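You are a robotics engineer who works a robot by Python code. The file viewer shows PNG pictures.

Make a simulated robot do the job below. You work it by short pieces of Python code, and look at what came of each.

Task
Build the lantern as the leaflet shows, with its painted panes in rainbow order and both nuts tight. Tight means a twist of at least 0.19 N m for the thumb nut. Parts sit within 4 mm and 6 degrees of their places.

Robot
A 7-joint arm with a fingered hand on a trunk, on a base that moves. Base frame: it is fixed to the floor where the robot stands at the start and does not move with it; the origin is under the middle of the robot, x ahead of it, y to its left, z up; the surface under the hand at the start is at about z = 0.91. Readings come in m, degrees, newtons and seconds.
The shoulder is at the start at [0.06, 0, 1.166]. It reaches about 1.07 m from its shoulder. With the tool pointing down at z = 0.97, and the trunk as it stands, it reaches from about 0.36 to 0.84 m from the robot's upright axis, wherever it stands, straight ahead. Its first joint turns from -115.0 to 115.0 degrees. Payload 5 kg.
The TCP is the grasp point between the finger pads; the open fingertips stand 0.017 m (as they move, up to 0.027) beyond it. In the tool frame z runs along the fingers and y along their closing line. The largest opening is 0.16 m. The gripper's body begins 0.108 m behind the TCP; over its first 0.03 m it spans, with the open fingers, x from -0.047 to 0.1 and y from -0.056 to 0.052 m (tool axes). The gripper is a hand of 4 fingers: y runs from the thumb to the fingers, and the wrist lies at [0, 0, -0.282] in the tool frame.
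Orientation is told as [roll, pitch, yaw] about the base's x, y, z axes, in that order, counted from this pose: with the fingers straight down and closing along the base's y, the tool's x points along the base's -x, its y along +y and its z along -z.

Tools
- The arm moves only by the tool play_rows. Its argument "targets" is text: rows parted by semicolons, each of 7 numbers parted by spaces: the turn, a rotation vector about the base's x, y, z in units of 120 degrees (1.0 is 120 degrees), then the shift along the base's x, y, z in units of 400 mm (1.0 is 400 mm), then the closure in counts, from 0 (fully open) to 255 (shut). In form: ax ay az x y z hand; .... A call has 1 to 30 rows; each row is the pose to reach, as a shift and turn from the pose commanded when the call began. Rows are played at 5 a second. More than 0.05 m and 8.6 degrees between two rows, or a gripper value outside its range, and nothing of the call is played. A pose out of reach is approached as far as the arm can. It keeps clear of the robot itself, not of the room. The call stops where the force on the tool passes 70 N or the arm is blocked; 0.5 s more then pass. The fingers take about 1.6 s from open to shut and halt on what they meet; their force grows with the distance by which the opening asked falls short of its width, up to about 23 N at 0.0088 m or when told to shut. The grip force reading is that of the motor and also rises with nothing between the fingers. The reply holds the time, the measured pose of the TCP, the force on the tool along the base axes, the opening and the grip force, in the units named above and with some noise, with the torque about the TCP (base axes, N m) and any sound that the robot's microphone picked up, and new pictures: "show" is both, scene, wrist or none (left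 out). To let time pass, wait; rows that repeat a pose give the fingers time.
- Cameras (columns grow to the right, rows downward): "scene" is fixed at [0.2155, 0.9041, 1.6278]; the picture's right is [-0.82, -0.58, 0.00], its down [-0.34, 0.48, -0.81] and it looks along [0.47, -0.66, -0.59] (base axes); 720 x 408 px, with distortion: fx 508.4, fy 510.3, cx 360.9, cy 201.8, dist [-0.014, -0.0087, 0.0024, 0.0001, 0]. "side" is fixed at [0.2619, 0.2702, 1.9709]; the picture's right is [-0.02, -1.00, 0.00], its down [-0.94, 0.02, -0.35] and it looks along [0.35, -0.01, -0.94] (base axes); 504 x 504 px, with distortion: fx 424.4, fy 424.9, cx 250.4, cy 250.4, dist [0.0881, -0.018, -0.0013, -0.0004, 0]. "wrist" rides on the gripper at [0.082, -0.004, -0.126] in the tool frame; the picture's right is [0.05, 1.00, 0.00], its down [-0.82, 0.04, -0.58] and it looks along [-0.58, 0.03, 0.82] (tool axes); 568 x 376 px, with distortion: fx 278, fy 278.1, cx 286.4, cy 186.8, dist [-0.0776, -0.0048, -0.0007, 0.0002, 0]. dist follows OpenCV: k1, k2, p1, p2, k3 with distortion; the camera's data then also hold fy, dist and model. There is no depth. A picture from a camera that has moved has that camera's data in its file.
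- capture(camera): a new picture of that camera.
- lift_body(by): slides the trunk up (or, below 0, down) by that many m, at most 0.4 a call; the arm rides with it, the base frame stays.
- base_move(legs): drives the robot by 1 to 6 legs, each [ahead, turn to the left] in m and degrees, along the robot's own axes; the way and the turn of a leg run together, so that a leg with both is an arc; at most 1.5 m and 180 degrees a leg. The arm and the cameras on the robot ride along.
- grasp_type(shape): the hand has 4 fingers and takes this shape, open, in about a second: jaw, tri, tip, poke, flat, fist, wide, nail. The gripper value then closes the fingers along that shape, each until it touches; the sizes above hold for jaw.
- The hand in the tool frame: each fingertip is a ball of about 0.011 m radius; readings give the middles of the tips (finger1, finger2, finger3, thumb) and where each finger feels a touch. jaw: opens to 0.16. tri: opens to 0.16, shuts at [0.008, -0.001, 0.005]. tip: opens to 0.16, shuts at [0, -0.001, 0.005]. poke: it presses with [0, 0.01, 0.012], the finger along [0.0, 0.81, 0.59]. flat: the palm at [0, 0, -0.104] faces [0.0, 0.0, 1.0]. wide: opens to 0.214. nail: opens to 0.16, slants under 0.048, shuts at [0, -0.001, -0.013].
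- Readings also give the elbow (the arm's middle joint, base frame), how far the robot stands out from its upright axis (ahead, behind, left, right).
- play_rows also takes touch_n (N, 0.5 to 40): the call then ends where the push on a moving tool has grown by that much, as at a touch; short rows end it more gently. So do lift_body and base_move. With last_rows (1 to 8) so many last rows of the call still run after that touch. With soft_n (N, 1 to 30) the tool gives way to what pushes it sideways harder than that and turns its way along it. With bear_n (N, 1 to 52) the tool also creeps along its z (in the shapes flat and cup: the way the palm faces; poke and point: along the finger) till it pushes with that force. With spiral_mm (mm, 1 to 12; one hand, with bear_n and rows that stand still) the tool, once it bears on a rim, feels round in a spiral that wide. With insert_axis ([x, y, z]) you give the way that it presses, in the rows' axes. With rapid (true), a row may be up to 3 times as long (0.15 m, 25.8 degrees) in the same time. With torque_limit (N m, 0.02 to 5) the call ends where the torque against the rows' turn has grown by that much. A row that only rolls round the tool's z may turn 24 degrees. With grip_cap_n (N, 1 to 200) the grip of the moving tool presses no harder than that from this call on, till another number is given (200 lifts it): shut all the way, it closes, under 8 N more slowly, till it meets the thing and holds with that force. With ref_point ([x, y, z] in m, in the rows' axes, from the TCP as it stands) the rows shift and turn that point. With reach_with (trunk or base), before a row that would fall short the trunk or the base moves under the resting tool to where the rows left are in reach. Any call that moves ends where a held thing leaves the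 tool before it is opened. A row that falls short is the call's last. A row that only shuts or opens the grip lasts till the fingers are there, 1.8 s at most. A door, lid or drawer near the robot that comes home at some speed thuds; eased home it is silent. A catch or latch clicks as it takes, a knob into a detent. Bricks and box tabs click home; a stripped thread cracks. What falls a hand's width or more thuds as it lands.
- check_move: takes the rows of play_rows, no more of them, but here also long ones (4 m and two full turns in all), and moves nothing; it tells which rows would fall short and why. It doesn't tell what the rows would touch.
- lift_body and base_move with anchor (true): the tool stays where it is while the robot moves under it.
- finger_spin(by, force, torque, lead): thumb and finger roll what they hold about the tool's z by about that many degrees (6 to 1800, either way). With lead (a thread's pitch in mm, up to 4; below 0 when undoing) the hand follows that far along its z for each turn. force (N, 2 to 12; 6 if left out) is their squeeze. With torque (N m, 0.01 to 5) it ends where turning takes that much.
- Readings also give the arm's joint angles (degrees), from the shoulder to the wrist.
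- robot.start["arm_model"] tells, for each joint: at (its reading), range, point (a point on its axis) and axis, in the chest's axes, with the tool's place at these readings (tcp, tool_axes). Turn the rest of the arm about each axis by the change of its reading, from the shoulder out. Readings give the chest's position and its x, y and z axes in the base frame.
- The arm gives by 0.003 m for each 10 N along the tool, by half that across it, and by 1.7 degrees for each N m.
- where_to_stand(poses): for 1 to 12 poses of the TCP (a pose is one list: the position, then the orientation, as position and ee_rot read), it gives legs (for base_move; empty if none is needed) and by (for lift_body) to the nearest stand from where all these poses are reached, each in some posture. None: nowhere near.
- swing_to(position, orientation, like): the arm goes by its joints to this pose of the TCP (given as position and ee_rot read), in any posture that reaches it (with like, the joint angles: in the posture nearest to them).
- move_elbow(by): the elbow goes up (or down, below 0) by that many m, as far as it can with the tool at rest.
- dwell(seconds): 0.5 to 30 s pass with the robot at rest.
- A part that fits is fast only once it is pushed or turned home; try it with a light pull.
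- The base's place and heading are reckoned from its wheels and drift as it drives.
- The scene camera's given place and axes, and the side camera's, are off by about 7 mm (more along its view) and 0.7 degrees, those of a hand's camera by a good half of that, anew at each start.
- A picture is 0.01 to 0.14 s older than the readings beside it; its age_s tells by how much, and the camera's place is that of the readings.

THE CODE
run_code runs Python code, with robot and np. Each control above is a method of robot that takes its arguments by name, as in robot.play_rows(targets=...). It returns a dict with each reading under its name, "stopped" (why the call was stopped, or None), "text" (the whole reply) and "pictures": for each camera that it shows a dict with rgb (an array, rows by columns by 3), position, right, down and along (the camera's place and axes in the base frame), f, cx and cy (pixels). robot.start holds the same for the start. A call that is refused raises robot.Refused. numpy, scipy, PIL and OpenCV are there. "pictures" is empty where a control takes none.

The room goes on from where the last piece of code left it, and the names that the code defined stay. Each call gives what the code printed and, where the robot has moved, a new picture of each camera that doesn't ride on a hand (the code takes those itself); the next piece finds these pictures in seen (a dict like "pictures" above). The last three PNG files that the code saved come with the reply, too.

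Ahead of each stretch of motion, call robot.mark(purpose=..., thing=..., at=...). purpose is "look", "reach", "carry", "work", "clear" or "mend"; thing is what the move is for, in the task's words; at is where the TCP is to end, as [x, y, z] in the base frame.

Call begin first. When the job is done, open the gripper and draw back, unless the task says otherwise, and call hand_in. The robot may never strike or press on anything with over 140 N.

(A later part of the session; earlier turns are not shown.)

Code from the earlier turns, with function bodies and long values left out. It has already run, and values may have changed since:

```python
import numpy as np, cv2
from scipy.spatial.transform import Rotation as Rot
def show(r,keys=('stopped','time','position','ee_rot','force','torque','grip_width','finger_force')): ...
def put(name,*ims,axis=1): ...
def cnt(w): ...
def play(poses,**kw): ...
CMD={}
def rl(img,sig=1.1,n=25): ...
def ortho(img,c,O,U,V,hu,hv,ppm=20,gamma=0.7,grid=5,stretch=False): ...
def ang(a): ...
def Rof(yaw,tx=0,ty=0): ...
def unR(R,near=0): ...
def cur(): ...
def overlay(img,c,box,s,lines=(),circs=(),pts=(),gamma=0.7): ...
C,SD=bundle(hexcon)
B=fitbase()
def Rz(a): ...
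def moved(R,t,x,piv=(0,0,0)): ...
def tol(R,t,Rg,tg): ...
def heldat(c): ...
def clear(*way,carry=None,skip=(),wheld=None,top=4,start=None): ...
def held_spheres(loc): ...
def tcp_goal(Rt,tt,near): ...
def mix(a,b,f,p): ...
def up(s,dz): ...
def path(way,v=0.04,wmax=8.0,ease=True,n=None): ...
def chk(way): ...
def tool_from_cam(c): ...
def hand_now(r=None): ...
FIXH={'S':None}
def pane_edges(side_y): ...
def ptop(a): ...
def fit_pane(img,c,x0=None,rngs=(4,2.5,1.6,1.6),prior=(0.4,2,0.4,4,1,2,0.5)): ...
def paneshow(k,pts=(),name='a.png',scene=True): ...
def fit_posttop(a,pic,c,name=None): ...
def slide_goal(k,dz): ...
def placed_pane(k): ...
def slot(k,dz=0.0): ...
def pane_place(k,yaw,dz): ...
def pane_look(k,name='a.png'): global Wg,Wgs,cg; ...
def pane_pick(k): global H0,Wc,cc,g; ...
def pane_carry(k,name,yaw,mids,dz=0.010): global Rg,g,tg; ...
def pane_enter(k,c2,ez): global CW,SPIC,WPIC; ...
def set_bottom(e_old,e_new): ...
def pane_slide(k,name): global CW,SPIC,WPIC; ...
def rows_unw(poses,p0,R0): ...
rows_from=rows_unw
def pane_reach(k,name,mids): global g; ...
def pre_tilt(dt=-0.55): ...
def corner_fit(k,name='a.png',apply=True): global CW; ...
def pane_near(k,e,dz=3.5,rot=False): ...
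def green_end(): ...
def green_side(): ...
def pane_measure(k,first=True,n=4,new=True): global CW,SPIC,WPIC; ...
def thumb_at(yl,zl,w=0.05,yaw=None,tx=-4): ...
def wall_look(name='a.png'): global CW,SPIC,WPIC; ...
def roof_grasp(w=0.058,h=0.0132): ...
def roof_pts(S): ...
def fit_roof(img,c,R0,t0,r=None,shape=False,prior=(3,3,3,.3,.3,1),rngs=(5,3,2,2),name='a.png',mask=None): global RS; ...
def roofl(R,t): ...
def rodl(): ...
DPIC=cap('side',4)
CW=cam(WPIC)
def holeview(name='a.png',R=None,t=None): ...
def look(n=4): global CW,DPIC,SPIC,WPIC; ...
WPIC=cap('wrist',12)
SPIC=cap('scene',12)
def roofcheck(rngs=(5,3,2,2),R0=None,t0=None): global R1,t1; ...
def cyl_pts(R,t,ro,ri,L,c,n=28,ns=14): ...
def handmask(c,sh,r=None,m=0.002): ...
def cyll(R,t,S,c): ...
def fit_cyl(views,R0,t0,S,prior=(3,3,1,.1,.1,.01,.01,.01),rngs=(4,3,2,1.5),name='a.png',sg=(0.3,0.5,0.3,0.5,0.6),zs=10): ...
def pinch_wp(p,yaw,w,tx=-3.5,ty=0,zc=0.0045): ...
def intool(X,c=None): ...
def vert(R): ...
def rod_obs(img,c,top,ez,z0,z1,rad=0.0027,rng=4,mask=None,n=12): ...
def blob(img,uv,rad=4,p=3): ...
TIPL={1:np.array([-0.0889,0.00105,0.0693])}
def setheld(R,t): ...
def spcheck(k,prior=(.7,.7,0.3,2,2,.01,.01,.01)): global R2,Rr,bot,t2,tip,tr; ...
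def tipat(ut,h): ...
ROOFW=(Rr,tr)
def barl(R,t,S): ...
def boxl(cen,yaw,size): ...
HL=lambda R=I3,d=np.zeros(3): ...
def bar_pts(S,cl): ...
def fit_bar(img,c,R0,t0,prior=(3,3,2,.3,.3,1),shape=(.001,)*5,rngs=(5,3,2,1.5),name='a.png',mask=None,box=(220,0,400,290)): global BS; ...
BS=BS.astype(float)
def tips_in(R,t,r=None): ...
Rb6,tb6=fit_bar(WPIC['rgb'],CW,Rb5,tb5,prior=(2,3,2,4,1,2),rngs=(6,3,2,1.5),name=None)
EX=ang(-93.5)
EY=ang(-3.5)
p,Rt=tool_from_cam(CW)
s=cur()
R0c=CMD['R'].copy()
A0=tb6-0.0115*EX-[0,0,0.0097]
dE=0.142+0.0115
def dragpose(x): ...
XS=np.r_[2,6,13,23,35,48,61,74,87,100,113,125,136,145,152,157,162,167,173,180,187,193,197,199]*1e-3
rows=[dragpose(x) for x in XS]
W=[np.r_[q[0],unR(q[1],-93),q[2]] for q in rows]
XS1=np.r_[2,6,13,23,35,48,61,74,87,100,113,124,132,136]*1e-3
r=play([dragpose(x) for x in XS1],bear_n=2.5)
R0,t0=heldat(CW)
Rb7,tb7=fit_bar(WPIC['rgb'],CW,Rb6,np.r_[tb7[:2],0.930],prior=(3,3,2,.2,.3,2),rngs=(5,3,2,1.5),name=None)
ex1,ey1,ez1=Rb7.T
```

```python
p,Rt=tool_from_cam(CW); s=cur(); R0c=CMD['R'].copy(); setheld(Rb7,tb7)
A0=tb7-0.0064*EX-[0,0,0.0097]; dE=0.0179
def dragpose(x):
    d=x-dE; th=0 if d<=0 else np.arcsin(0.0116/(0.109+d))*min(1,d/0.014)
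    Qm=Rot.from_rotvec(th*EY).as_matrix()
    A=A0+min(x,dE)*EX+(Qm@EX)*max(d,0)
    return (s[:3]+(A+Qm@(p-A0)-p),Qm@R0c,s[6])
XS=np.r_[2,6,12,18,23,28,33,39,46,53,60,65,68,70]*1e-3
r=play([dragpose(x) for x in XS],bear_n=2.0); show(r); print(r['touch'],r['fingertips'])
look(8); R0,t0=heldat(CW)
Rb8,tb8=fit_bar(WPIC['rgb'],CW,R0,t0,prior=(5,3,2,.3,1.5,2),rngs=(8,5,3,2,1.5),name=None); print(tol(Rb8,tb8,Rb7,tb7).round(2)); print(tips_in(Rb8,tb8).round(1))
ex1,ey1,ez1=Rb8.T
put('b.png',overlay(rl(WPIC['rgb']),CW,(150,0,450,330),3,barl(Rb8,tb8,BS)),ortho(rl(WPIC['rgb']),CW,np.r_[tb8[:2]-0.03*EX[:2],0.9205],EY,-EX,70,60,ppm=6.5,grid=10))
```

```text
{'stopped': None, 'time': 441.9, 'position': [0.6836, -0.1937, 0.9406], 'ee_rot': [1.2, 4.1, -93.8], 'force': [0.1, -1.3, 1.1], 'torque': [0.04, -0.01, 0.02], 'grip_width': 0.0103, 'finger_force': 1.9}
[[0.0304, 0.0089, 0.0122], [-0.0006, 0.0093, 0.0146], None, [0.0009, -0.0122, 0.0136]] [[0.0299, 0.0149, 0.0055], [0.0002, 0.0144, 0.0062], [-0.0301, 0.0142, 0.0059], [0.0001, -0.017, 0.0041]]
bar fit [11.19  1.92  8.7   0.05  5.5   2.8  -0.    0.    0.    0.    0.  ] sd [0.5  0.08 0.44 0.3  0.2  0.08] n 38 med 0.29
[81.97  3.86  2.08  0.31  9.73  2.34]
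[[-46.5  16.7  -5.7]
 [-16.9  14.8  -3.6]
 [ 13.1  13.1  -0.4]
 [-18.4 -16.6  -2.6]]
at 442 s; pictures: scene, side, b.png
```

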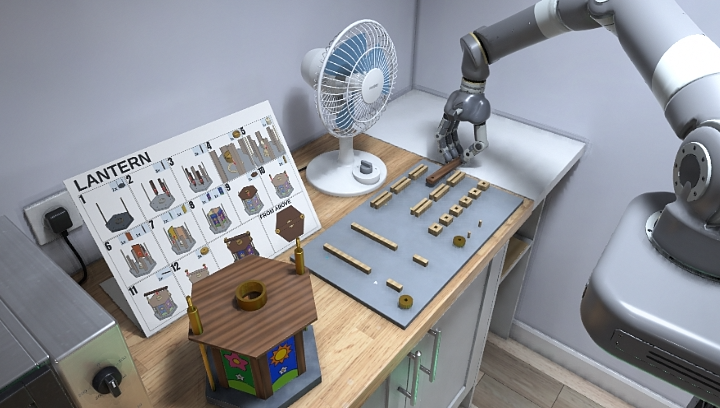

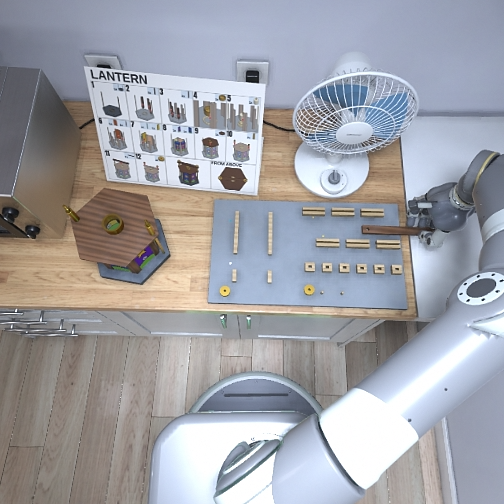

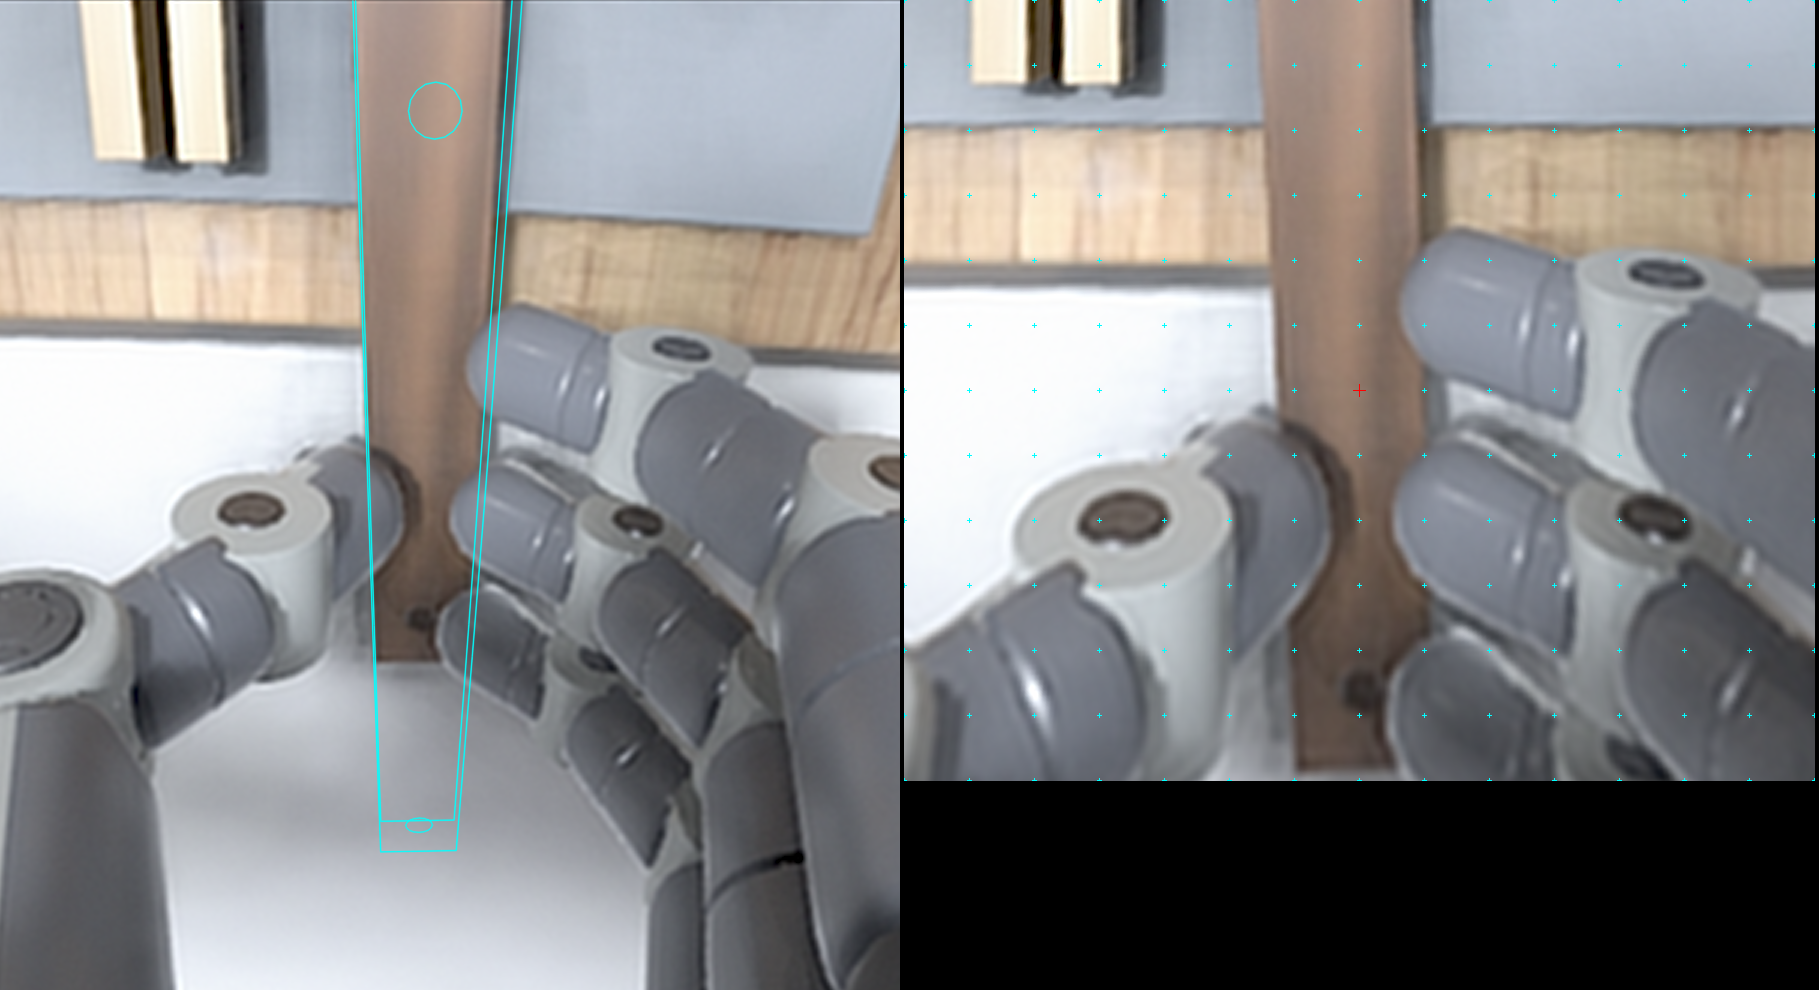

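```python
Rq,tq=moved(Rb7,tb7,[5,0,0,0,4.5,1.5])
Rb8,tb8=fit_bar(WPIC['rgb'],CW,Rq,tq,prior=(8,3,1.5,.3,1.5,2),rngs=(8,5,3,2,1.5),name=None); print(tol(Rb8,tb8,Rb7,tb7).round(2)); print(tips_in(Rb8,tb8).round(1))
put('a.png',overlay(rl(WPIC['rgb']),CW,(150,0,450,330),3,barl(Rb8,tb8,BS)),overlay(rl(SPIC['rgb']),C['S'],(410,120,500,200),10,barl(Rb8,tb8,BS)))
put('b.png',overlay(rl(DPIC['rgb']),C['D'],(345,195,455,260),12,barl(Rb8,tb8,BS)))
```

```text
bar fit [ 6.27  0.31  1.88  0.04  3.76  1.21 -0.    0.   -0.    0.   -0.  ] sd [1.08 0.05 0.55 0.3  0.58 0.08] n 37 med 0.15
[11.39  0.47  1.38  0.04  8.26  2.71]
[[ 23.3  17.    6.4]
 [ 52.9  15.    7.7]
 [ 83.   13.1  10.1]
 [ 51.2 -16.5   8.7]]
at 442 s; pictures: a.png, b.png
```

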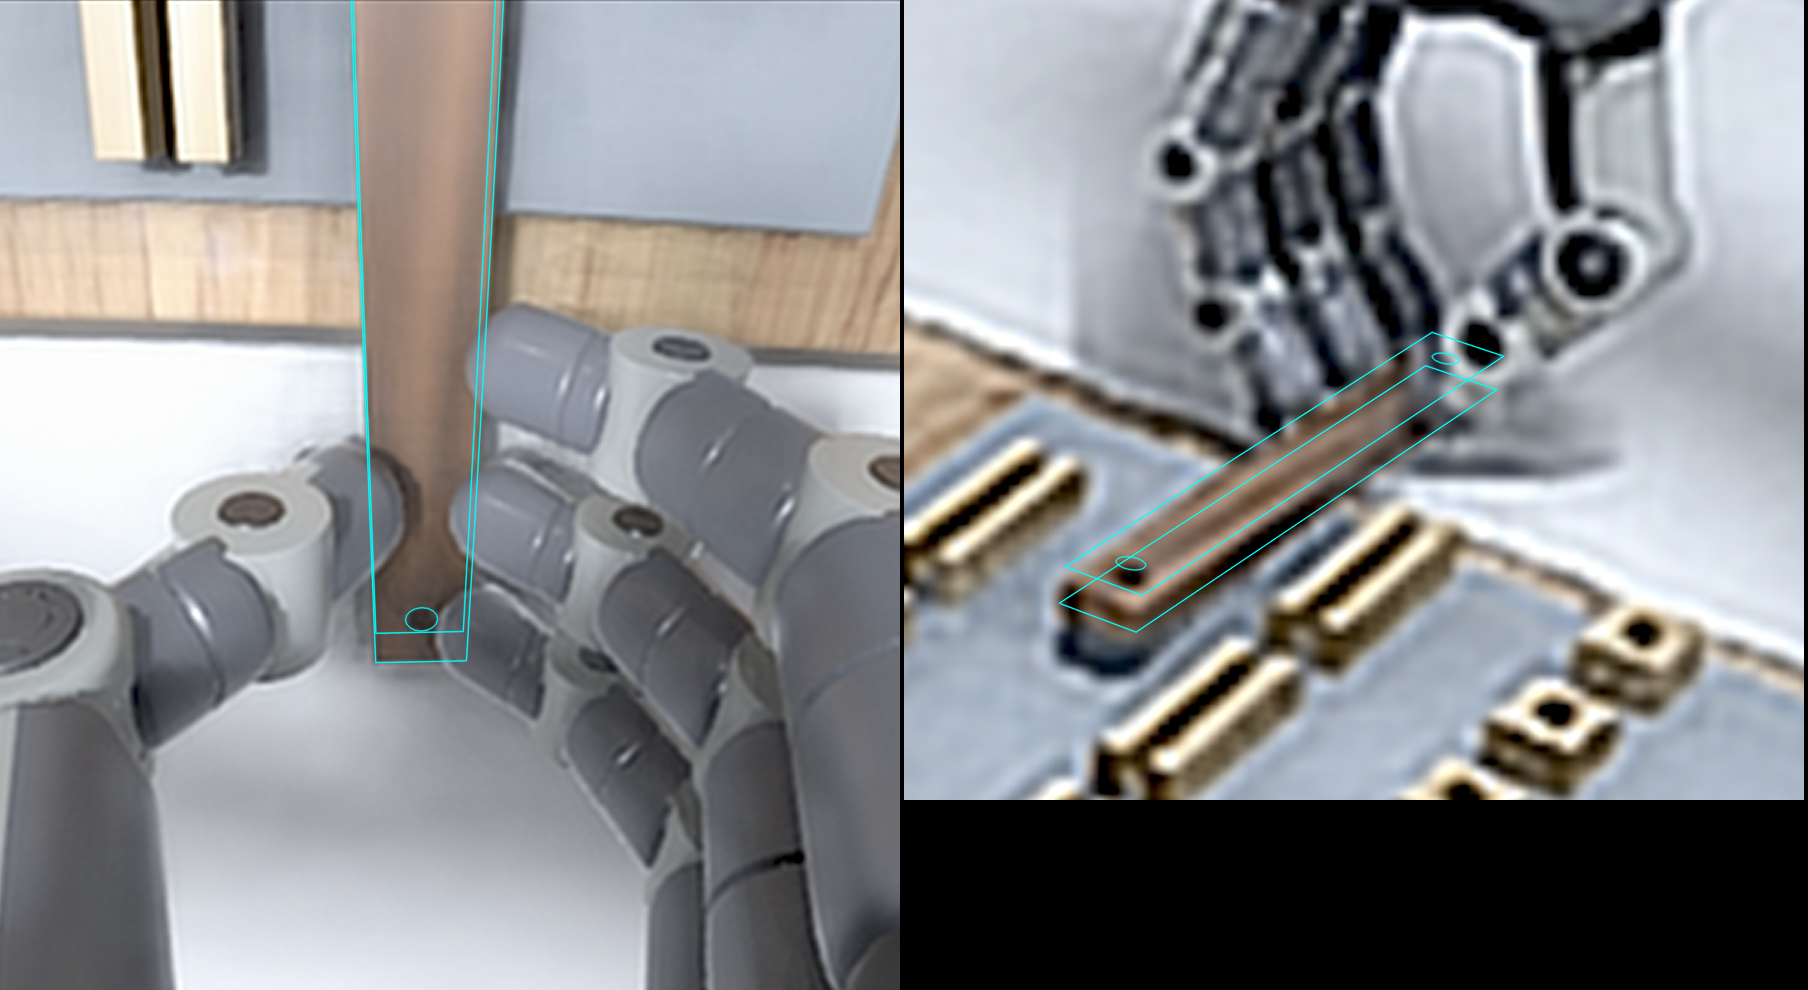

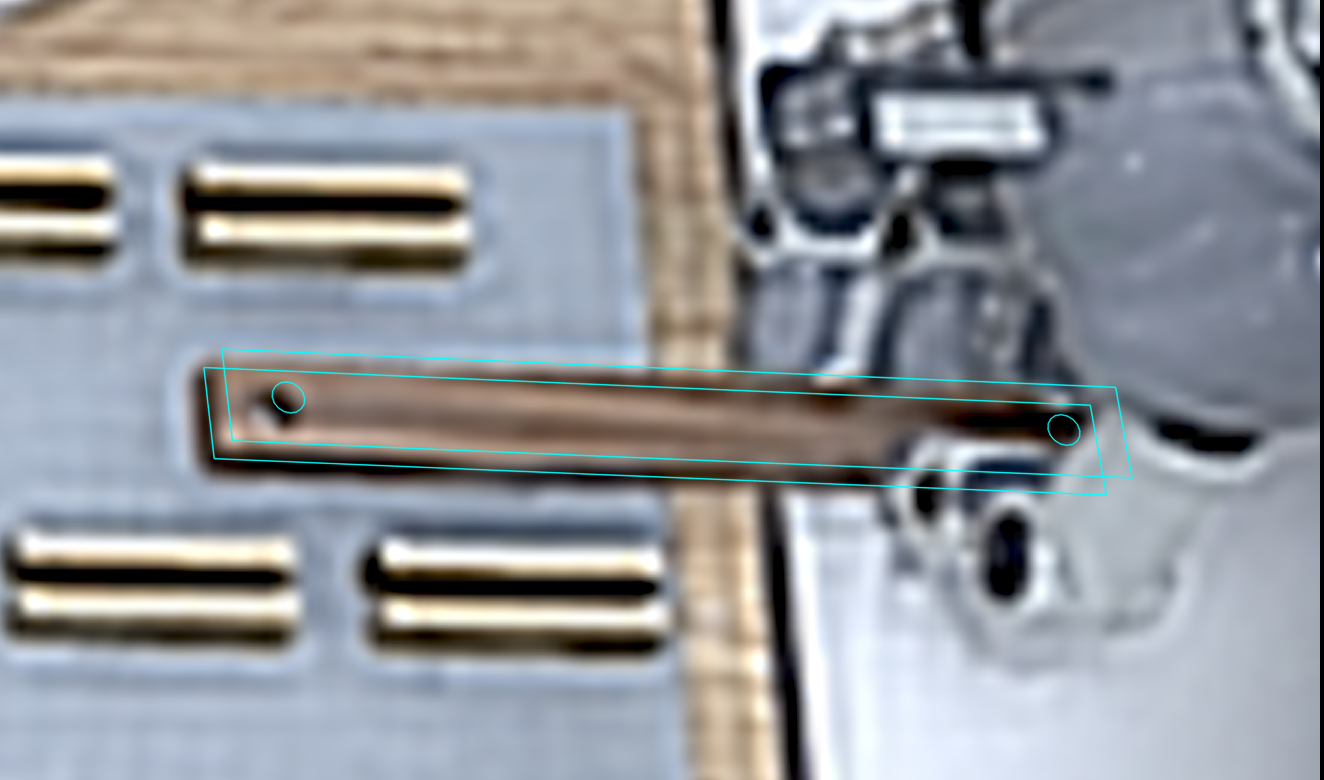

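```python
s=cur(); print(s)
g=s.copy(); g[6]=cnt(0.032); g[4]=-3.0; g[3]+=0.8; g[2]-=0.0095
a=s.copy(); a[6]=g[6]
rows=[(a[:3],Rof(*a[3:6]),a[6])]+[(q[:3],Rof(*q[3:6]),q[6]) for q in [a+(g-a)*f for f in(0.3,0.6,0.8,0.92,1)]]
r=play(rows,touch_n=2.5); show(r); print(r['touch'],r['fingertips'])
look(8)
best=None
for th in(0,6.5):
    Rq,tq=moved(Rb7,tb7,[10.5,0.5,0,0,th,2.5])
    Rx,tx_=fit_bar(WPIC['rgb'],CW,Rq,tq,prior=(4,3,0.7,.3,1,2),rngs=(6,4,3,2,1.5),name=None); print(tol(Rx,tx_,Rb7,tb7).round(2)); print(tips_in(Rx,tx_).round(1))
    put('a.png' if th==0 else 'b.png',overlay(rl(WPIC['rgb']),CW,(150,0,450,330),2.5,barl(Rx,tx_,BS)),overlay(rl(SPIC['rgb']),C['S'],(410,120,500,200),10,barl(Rx,tx_,BS)))
```

```text
[  0.6836  -0.1937   0.9406 -93.8858  -1.1969   4.1009 239.    ]
{'stopped': None, 'time': 443.9, 'position': [0.6859, -0.1931, 0.9308], 'ee_rot': [2.6, 4.0, -92.7], 'force': [-0.3, -0.6, 0.3], 'torque': [0.04, -0.02, 0.02], 'grip_width': 0.0325, 'finger_force': 0.0}
Traceback (most recent call last):
  File "code228", line 5, in <module>
    r=play(rows,touch_n=2.5); show(r); print(r['touch'],r['fingertips'])
                                             ~^^^^^^^^^
KeyError: 'touch'
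at 444 s; pictures: scene, side
```

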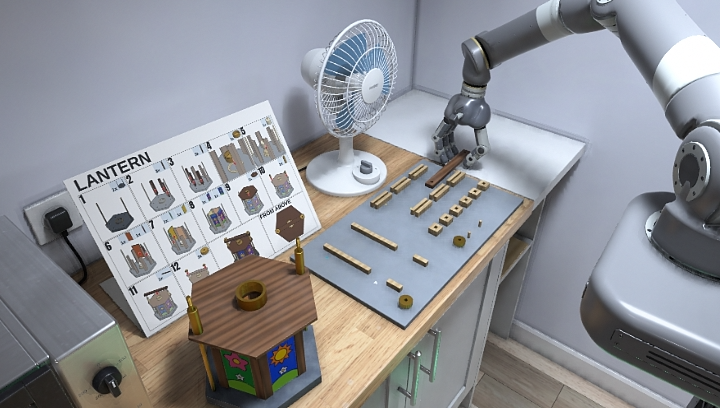

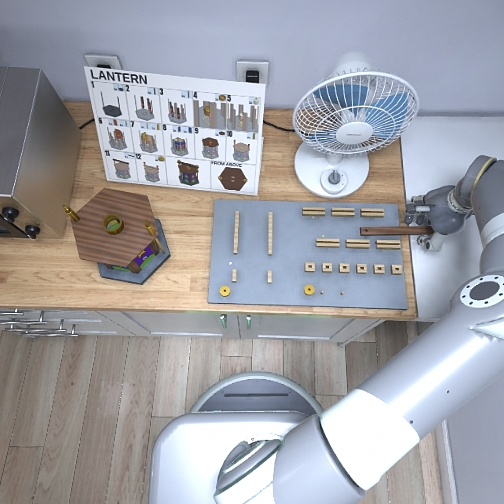

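```python
look(8)
for th in(0,):
    Rq,tq=moved(Rb7,tb7,[10.5,0.5,0,0,th,2.5])
    Rb9,tb9=fit_bar(WPIC['rgb'],CW,Rq,tq,prior=(4,3,0.7,.3,1,2),rngs=(6,4,3,2,1.5),name=None); print(tol(Rb9,tb9,Rb7,tb7).round(2)); print(tips_in(Rb9,tb9).round(1))
    put('a.png',overlay(rl(WPIC['rgb']),CW,(150,0,450,330),2.5,barl(Rb9,tb9,BS)),overlay(rl(SPIC['rgb']),C['S'],(410,120,500,200),10,barl(Rb9,tb9,BS)))
```

```text
bar fit [-1.18 -0.87  1.15  0.11  0.79  0.11 -0.    0.   -0.    0.   -0.  ] sd [0.6  0.06 0.41 0.29 0.42 0.06] n 63 med 0.22
[ 9.36 -0.42  1.15  0.09  0.79  2.61]
[[ 25.6  28.3  -5.3]
 [ 55.2  28.2  -6.9]
 [ 85.5  26.7 -10. ]
 [ 54.2 -26.2  -8.7]]
at 444 s; pictures: a.png
```

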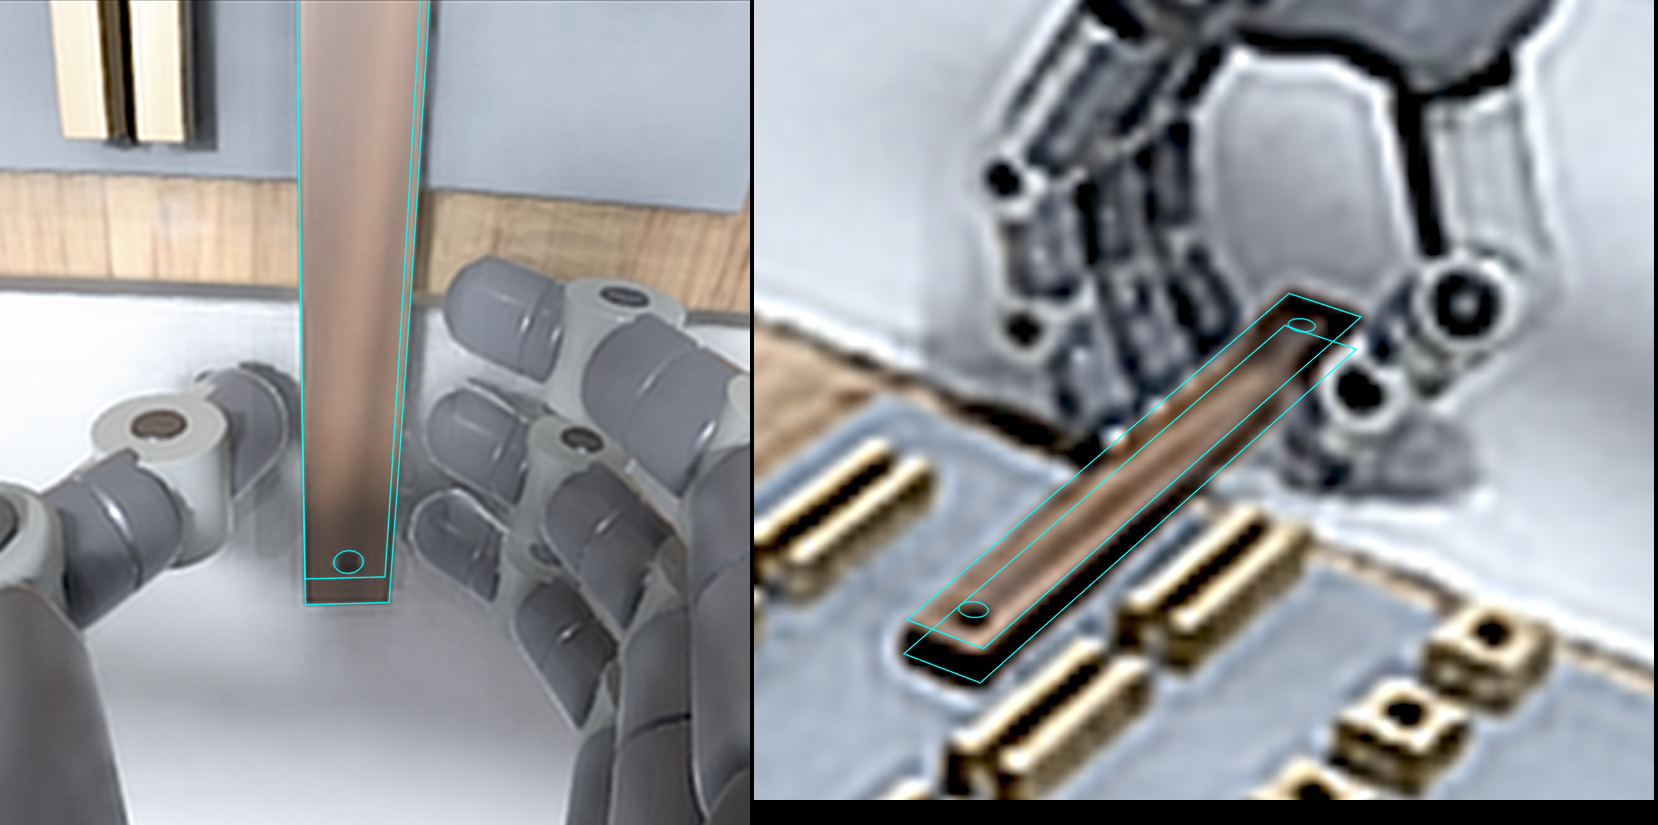

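```python
s=cur(); g=s.copy(); g[5]=0.3; g[4]=-2.3; g[2]+=0.0045; g[:3]+=-0.001*EY
rows=path([s,g],n=2)+[(g[:3],Rof(*g[3:6]),cnt(w)) for w in(0.022,0.013)]
r=play(rows,grip_cap_n=10); show(r); print(r.get('touch'),r['fingertips'])
look(8)
Rb10,tb10=fit_bar(WPIC['rgb'],CW,*moved(Rb9,tb9,[0,0,0,0,0,-1.5],(0.055,0,0)),prior=(2,3,1,2,1,2),rngs=(6,4,3,2,1.5),name=None); print(tol(Rb10,tb10,Rb7,tb7).round(2)); print(tips_in(Rb10,tb10).round(1))
put('a.png',overlay(rl(WPIC['rgb']),CW,(150,0,450,330),2.5,barl(Rb10,tb10,BS)),overlay(rl(SPIC['rgb']),C['S'],(410,120,500,200),10,barl(Rb10,tb10,BS)))
```

```text
{'stopped': None, 'time': 446.0, 'position': [0.6844, -0.1936, 0.9353], 'ee_rot': [2.6, 0.3, -92.9], 'force': [1.3, -0.2, -0.1], 'torque': [-0.02, 0.01, -0.03], 'grip_width': 0.0205, 'finger_force': 9.5}
[[0.0293, 0.0105, 0.005], [0.0002, 0.01, 0.0053], [-0.0303, 0.0102, 0.0055], [-0.0002, -0.012, 0.0052]] [[0.0307, 0.0214, 0.0058], [0.0001, 0.0204, 0.0056], [-0.0297, 0.0203, 0.0063], [0.0003, -0.023, 0.004]]
bar fit [ 1.31 -0.38 -0.31  1.55  1.62 -0.74 -0.   -0.   -0.    0.   -0.  ] sd [0.67 0.07 0.46 1.06 0.39 0.07] n 45 med 0.08
[10.62  0.66  0.82  1.61  2.43  0.36]
[[ 24.4  22.1  -4.4]
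 [ 55.   21.3  -3.1]
 [ 84.8  21.4  -2.8]
 [ 55.  -22.1  -2.8]]
at 446 s; pictures: scene, side, a.png
```

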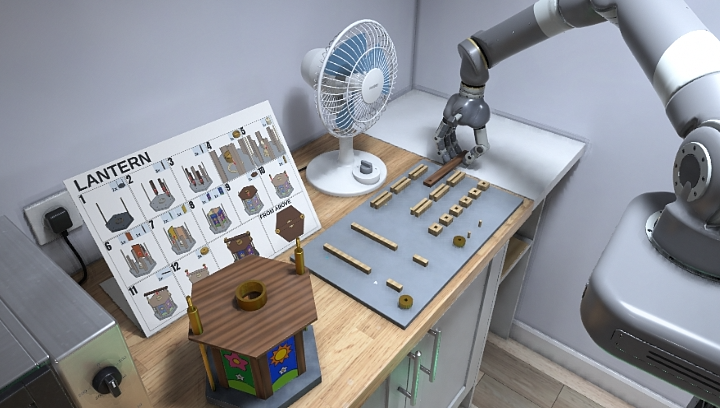

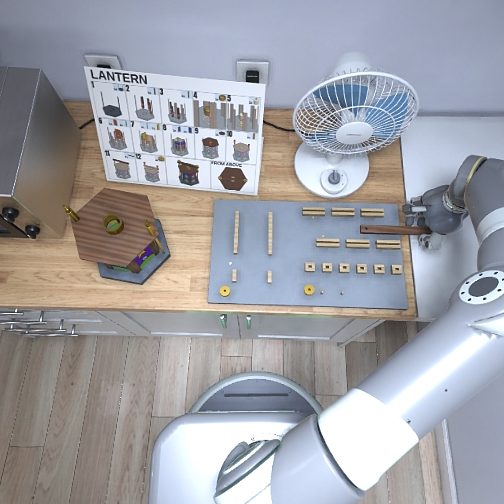

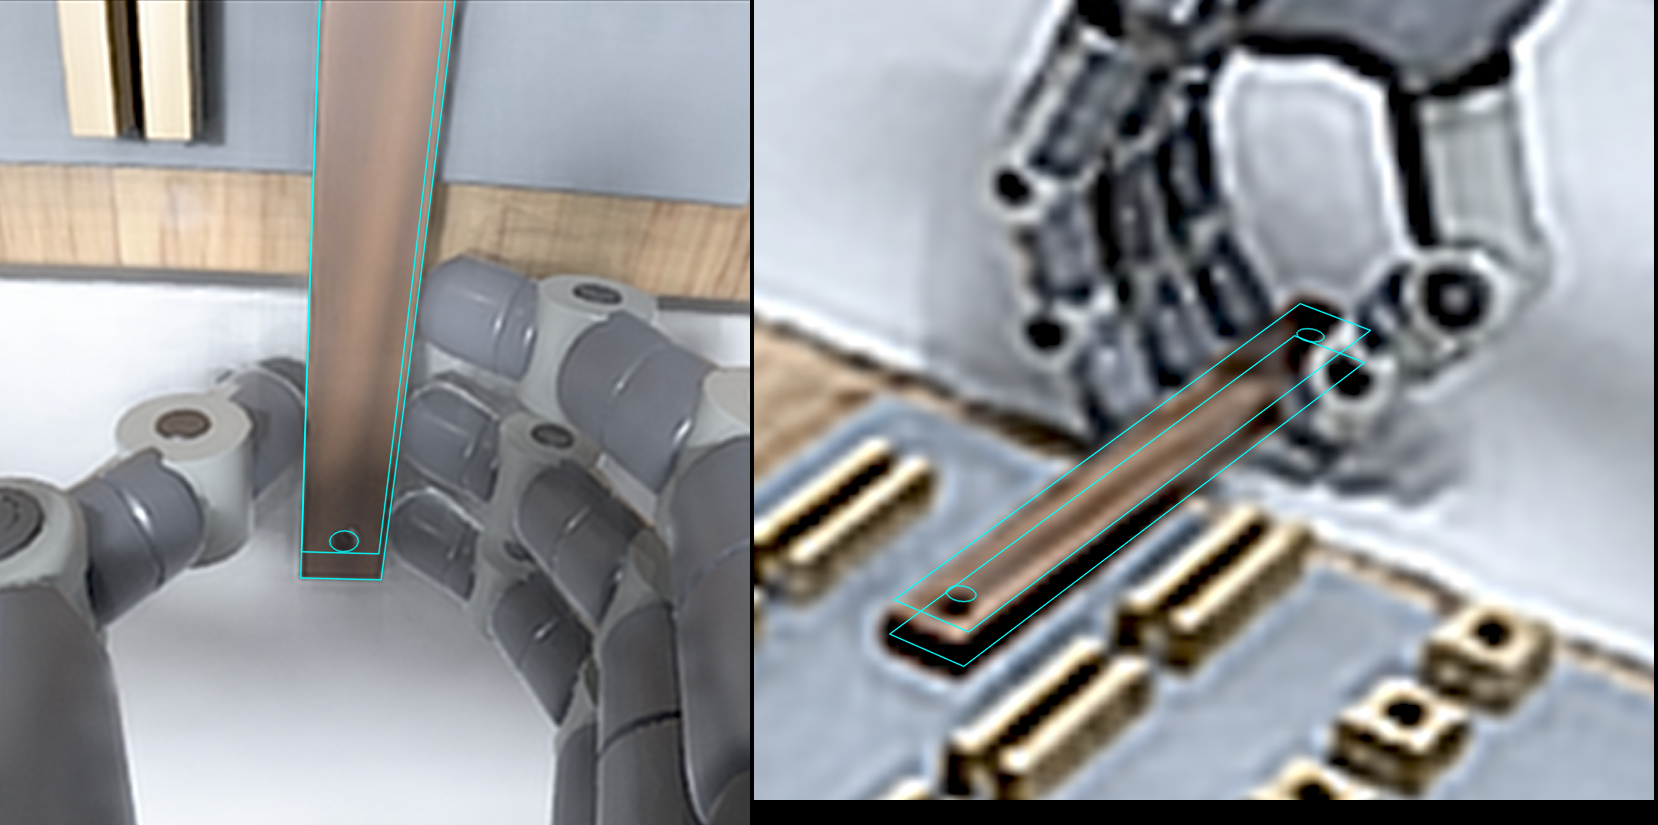

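```python
s=cur(); g=s.copy(); g[:3]+=0.058*EX+[0,0,-0.003]; g[5]+=1.7
rows=path([s,g],v=0.016)
o=g.copy(); o[6]=cnt(0.033); rows+=[(o[:3],Rof(*o[3:6]),o[6])]
b=o.copy(); b[:3]+=-0.0665*EX; b[5]+=0.5
rows+=path([o,b],v=0.018); print(len(rows))
r=play(rows); show(r); print(r.get('touch'),r['fingertips'])
look(8)
Rq,tq=moved(Rb7,tb7,[67.5,0.5,-4.1,0,4.2,0.3])
Rb11,tb11=fit_bar(WPIC['rgb'],CW,Rq,tq,prior=(4,3,2,.3,1,2),rngs=(8,5,3,2,1.5),name=None); print(tol(Rb11,tb11,Rb7,tb7).round(2)); print(tips_in(Rb11,tb11).round(1))
put('a.png',overlay(rl(WPIC['rgb']),CW,(150,0,450,330),2.5,barl(Rb11,tb11,BS)),overlay(rl(SPIC['rgb']),C['S'],(410,120,500,200),10,barl(Rb11,tb11,BS)))
```

```text
13
{'stopped': None, 'time': 449.8, 'position': [0.6827, -0.1858, 0.9306], 'ee_rot': [2.4, 2.3, -92.6], 'force': [-0.8, -0.2, 1.1], 'torque': [-0.02, -0.01, 0.04], 'grip_width': 0.0333, 'finger_force': 0.1}
[None, None, None, [-0.0083, -0.0323, 0.0193]] [[0.03, 0.027, 0.0053], [-0.0005, 0.0271, 0.0051], [-0.0297, 0.027, 0.0068], [0.0003, -0.0292, 0.0042]]
bar fit [-0.89 -0.42  0.33 -0.04  0.56  0.52 -0.   -0.    0.    0.   -0.  ] sd [0.08 0.04 0.29 0.29 0.15 0.04] n 107 med 0.22
[66.64  0.07 -3.71 -0.02  4.76  0.82]
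[[-40.7  27.8  -6.1]
 [-10.3  27.9  -4.6]
 [ 19.   27.9  -5. ]
 [-10.9 -28.4  -6.8]]
at 450 s; pictures: scene, side, a.png
```

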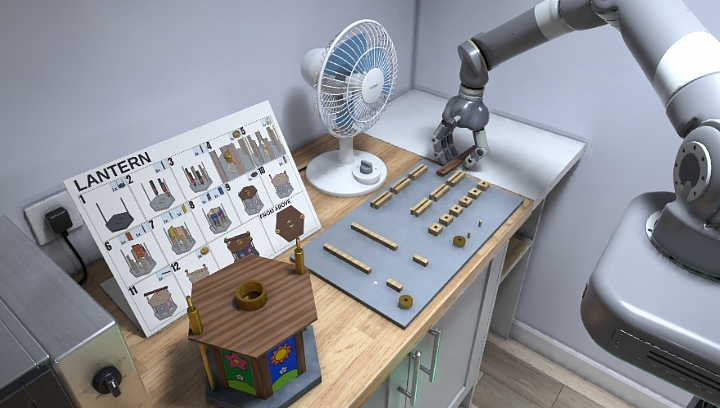

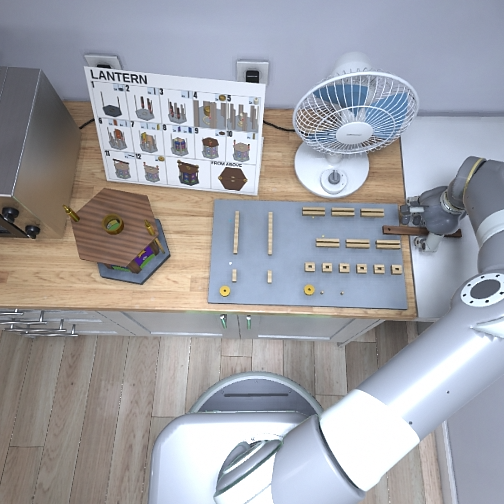

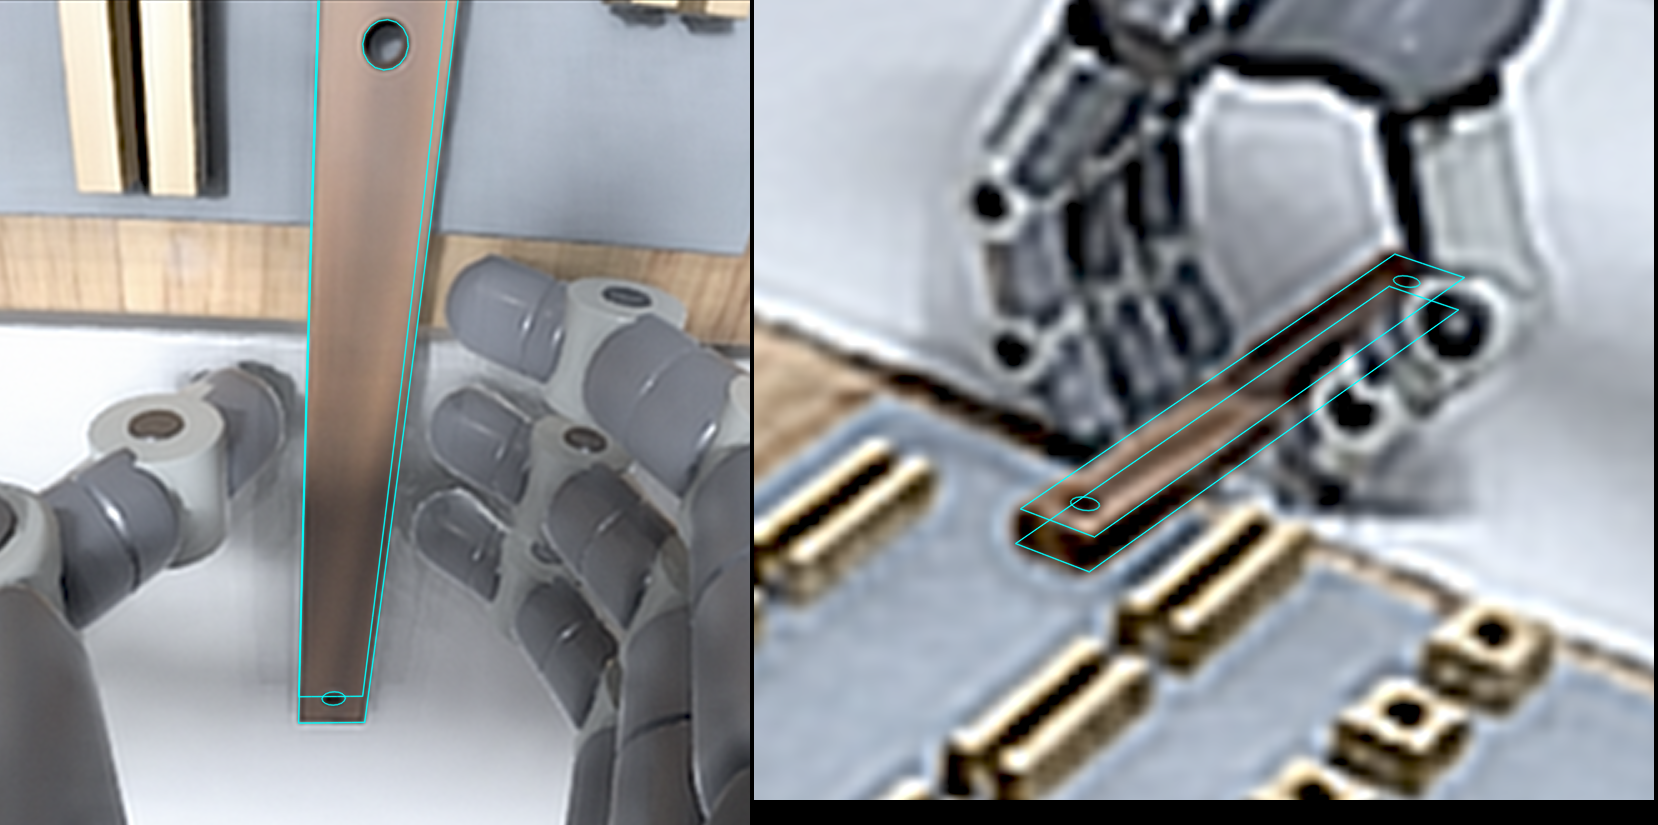

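```python
s=cur(); g=up(s,0.0007)
r=play([(g[:3],CMD['R'],cnt(w)) for w in(0.024,0.012)],grip_cap_n=16); show(r); print(r.get('touch'),r['fingertips'])
look(8)
Rb12,tb12=fit_bar(WPIC['rgb'],CW,Rb11,tb11,prior=(2,3,2,2,1,2),rngs=(6,3,2,1.5),name='a.png'); print(tol(Rb12,tb12,Rb11,tb11).round(2)); print(tips_in(Rb12,tb12).round(1))
setheld(Rb12,tb12)
BLOC=np.array([[x,y,-0.005,0.0065] for x in np.linspace(-0.097,0.097,21) for y in(-0.005,0.005)])
Rr,tr=ROOFW; T0,T1=Rr@TIPL[0]+tr,Rr@TIPL[1]+tr; print(T0,T1,np.linalg.norm(T0-T1))
Rgb=Rz(B[3]); tgb=(T0+T1)/2+[0,0,0.0097]
gb=tcp_goal(Rgb,tgb+[0,0,0.012],-102); print(gb)
s=cur(); WAY=[up(s,0.025),mix(s,gb,0.2,[0.665,-0.13,1.02]),mix(s,gb,0.5,[0.645,0.10,1.13]),mix(s,gb,0.8,[0.635,0.33,1.185]),mix(s,gb,0.97,[0.655,0.53,1.18]),gb]
FIXH['S']=hand_now(); clear(*WAY[1:],start=WAY[0],carry=held_spheres(BLOC),skip=['bar'],top=8); clear(up(gb,-0.037),start=gb,top=6); chk(WAY+[up(gb,-0.037)])
```

```text
{'stopped': None, 'time': 451.1, 'position': [0.6839, -0.1841, 0.9319], 'ee_rot': [2.4, 2.4, -92.7], 'force': [0.0, -0.9, 0.6], 'torque': [-0.03, 0.03, 0.0], 'grip_width': 0.0244, 'finger_force': 16.0}
[[0.0306, 0.0125, 0.0048], [0.0003, 0.0121, 0.0057], [-0.0303, 0.0118, 0.0052], [0.0, -0.0103, 0.003]] [[0.0298, 0.0214, 0.0052], [0.0003, 0.0209, 0.0053], [-0.0304, 0.0195, 0.0058], [0.0001, -0.0194, 0.002]]
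bar fit [ 3.06  2.13  0.6  -0.25  1.48 -0.85  0.    0.   -0.   -0.   -0.  ] sd [0.14 0.05 0.32 0.97 0.16 0.04] n 82 med 0.15
[ 3.06  2.13  0.6  -0.25  1.48 -0.85]
[[-43.5  20.3  -7.6]
 [-14.1  20.3  -5.7]
 [ 16.6  19.4  -4.2]
 [-13.3 -20.1  -4.8]]
[0.6379 0.4833 1.1367] [0.6766 0.6571 1.1365] 0.17808401653745384
[   0.6596    0.5861    1.1595 -101.2399   -3.3957   -3.8664  236.    ]
clear: held-rod180 9mm @0.99 [71.0, 7.0, 2.0]; held-rod0 9mm @0.99 [-103.0, 4.0, 13.0]; held-table 17mm @0.00 [-112.0, 3.0, 14.0]; hand-table 22mm @0.00 [-2.0, -19.0, 7.0]; hand-rod0 24mm @0.87 [-2.0, -19.0, 7.0]; held-ph5 32mm @0.00 [43.0, -3.0, 3.0]; held-sp180 34mm @0.99 [71.0, 7.0, 2.0]; held-sp0 34mm @0.99 [-103.0, 4.0, 13.0]
clear: hand-chim 13mm @0.88 [-2.0, -19.0, 7.0]; hand-sp180 31mm @0.88 [28.0, 21.0, 8.0]; hand-roof 33mm @0.88 [-2.0, -19.0, 7.0]; hand-rod180 35mm @0.25 [28.0, 21.0, 8.0]; hand-Lyel 45mm @0.88 [28.0, 21.0, 8.0]; hand-post180 47mm @0.88 [28.0, 21.0, 8.0]
every row is in reach
at 451 s; pictures: scene, side, a.png
```

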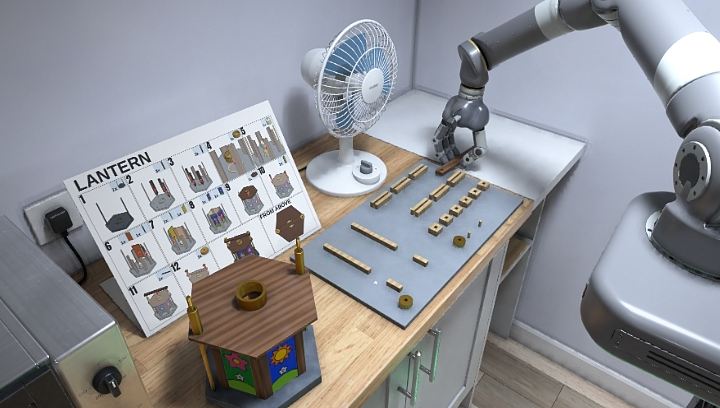

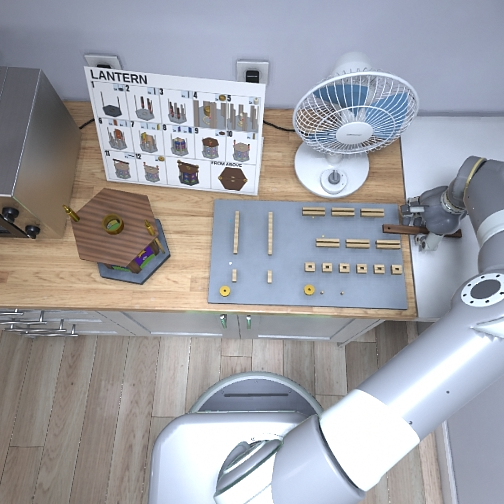

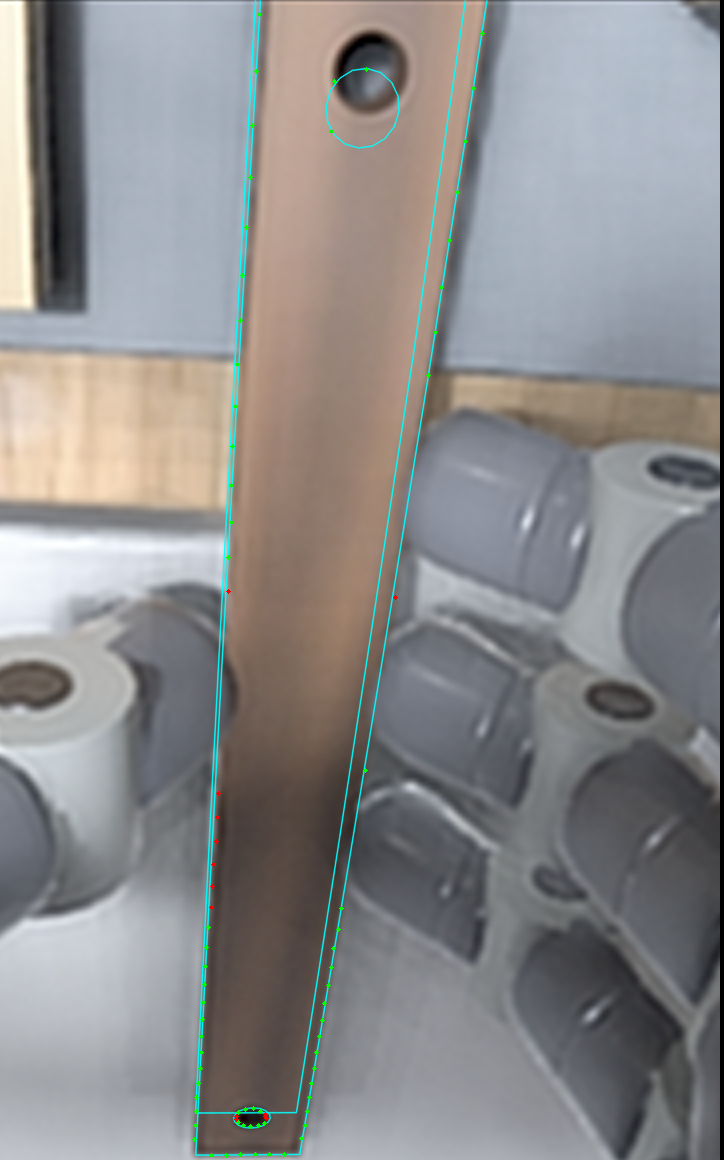

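```python
Rq,tq=moved(Rb12,tb12,[-3.3,0.3,0,0,-1.5,0])
Rb12,tb12=fit_bar(WPIC['rgb'],CW,Rq,tq,prior=(2,3,2,1.5,1,2),rngs=(3,2.5,2,1.5),name='a.png'); print(tol(Rb12,tb12,Rb11,tb11).round(2)); print(tips_in(Rb12,tb12).round(1))
setheld(Rb12,tb12)
gb=tcp_goal(Rgb,tgb+[0,0,0.012],-102); print(gb)
s=cur(); WAY=[up(s,0.025),mix(s,gb,0.2,[0.665,-0.13,1.02]),mix(s,gb,0.5,[0.645,0.10,1.13]),mix(s,gb,0.8,[0.635,0.33,1.19]),mix(s,gb,0.97,[0.655,0.54,1.185]),gb]
FIXH['S']=hand_now(); clear(*WAY[1:],start=WAY[0],carry=held_spheres(BLOC),skip=['bar'],top=8)
```

```text
bar fit [ 0.5   0.17 -1.26 -0.56 -0.14 -0.26 -0.   -0.   -0.    0.   -0.  ] sd [0.08 0.1  0.35 0.55 0.18 0.04] n 84 med 0.29
[ 0.27  2.63 -0.58 -0.82 -0.16 -1.11]
[[-41.   19.7  -4.9]
 [-11.5  19.8  -3.9]
 [ 19.2  19.1  -3.3]
 [-10.5 -20.6  -3.4]]
[   0.6585    0.5834    1.1611 -101.0819   -3.9892   -2.2346  236.    ]
clear: held-rod180 9mm @0.99 [74.0, 8.0, 5.0]; held-rod0 9mm @0.99 [-100.0, 4.0, 12.0]; held-table 19mm @0.00 [-110.0, 4.0, 12.0]; hand-table 22mm @0.00 [-2.0, -19.0, 7.0]; hand-rod0 29mm @0.87 [-2.0, -19.0, 7.0]; held-ph5 31mm @0.00 [45.0, -3.0, 6.0]; held-sp180 34mm @0.99 [74.0, 8.0, 5.0]; held-sp0 34mm @0.99 [-100.0, 4.0, 12.0]
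at 451 s; pictures: a.png
```

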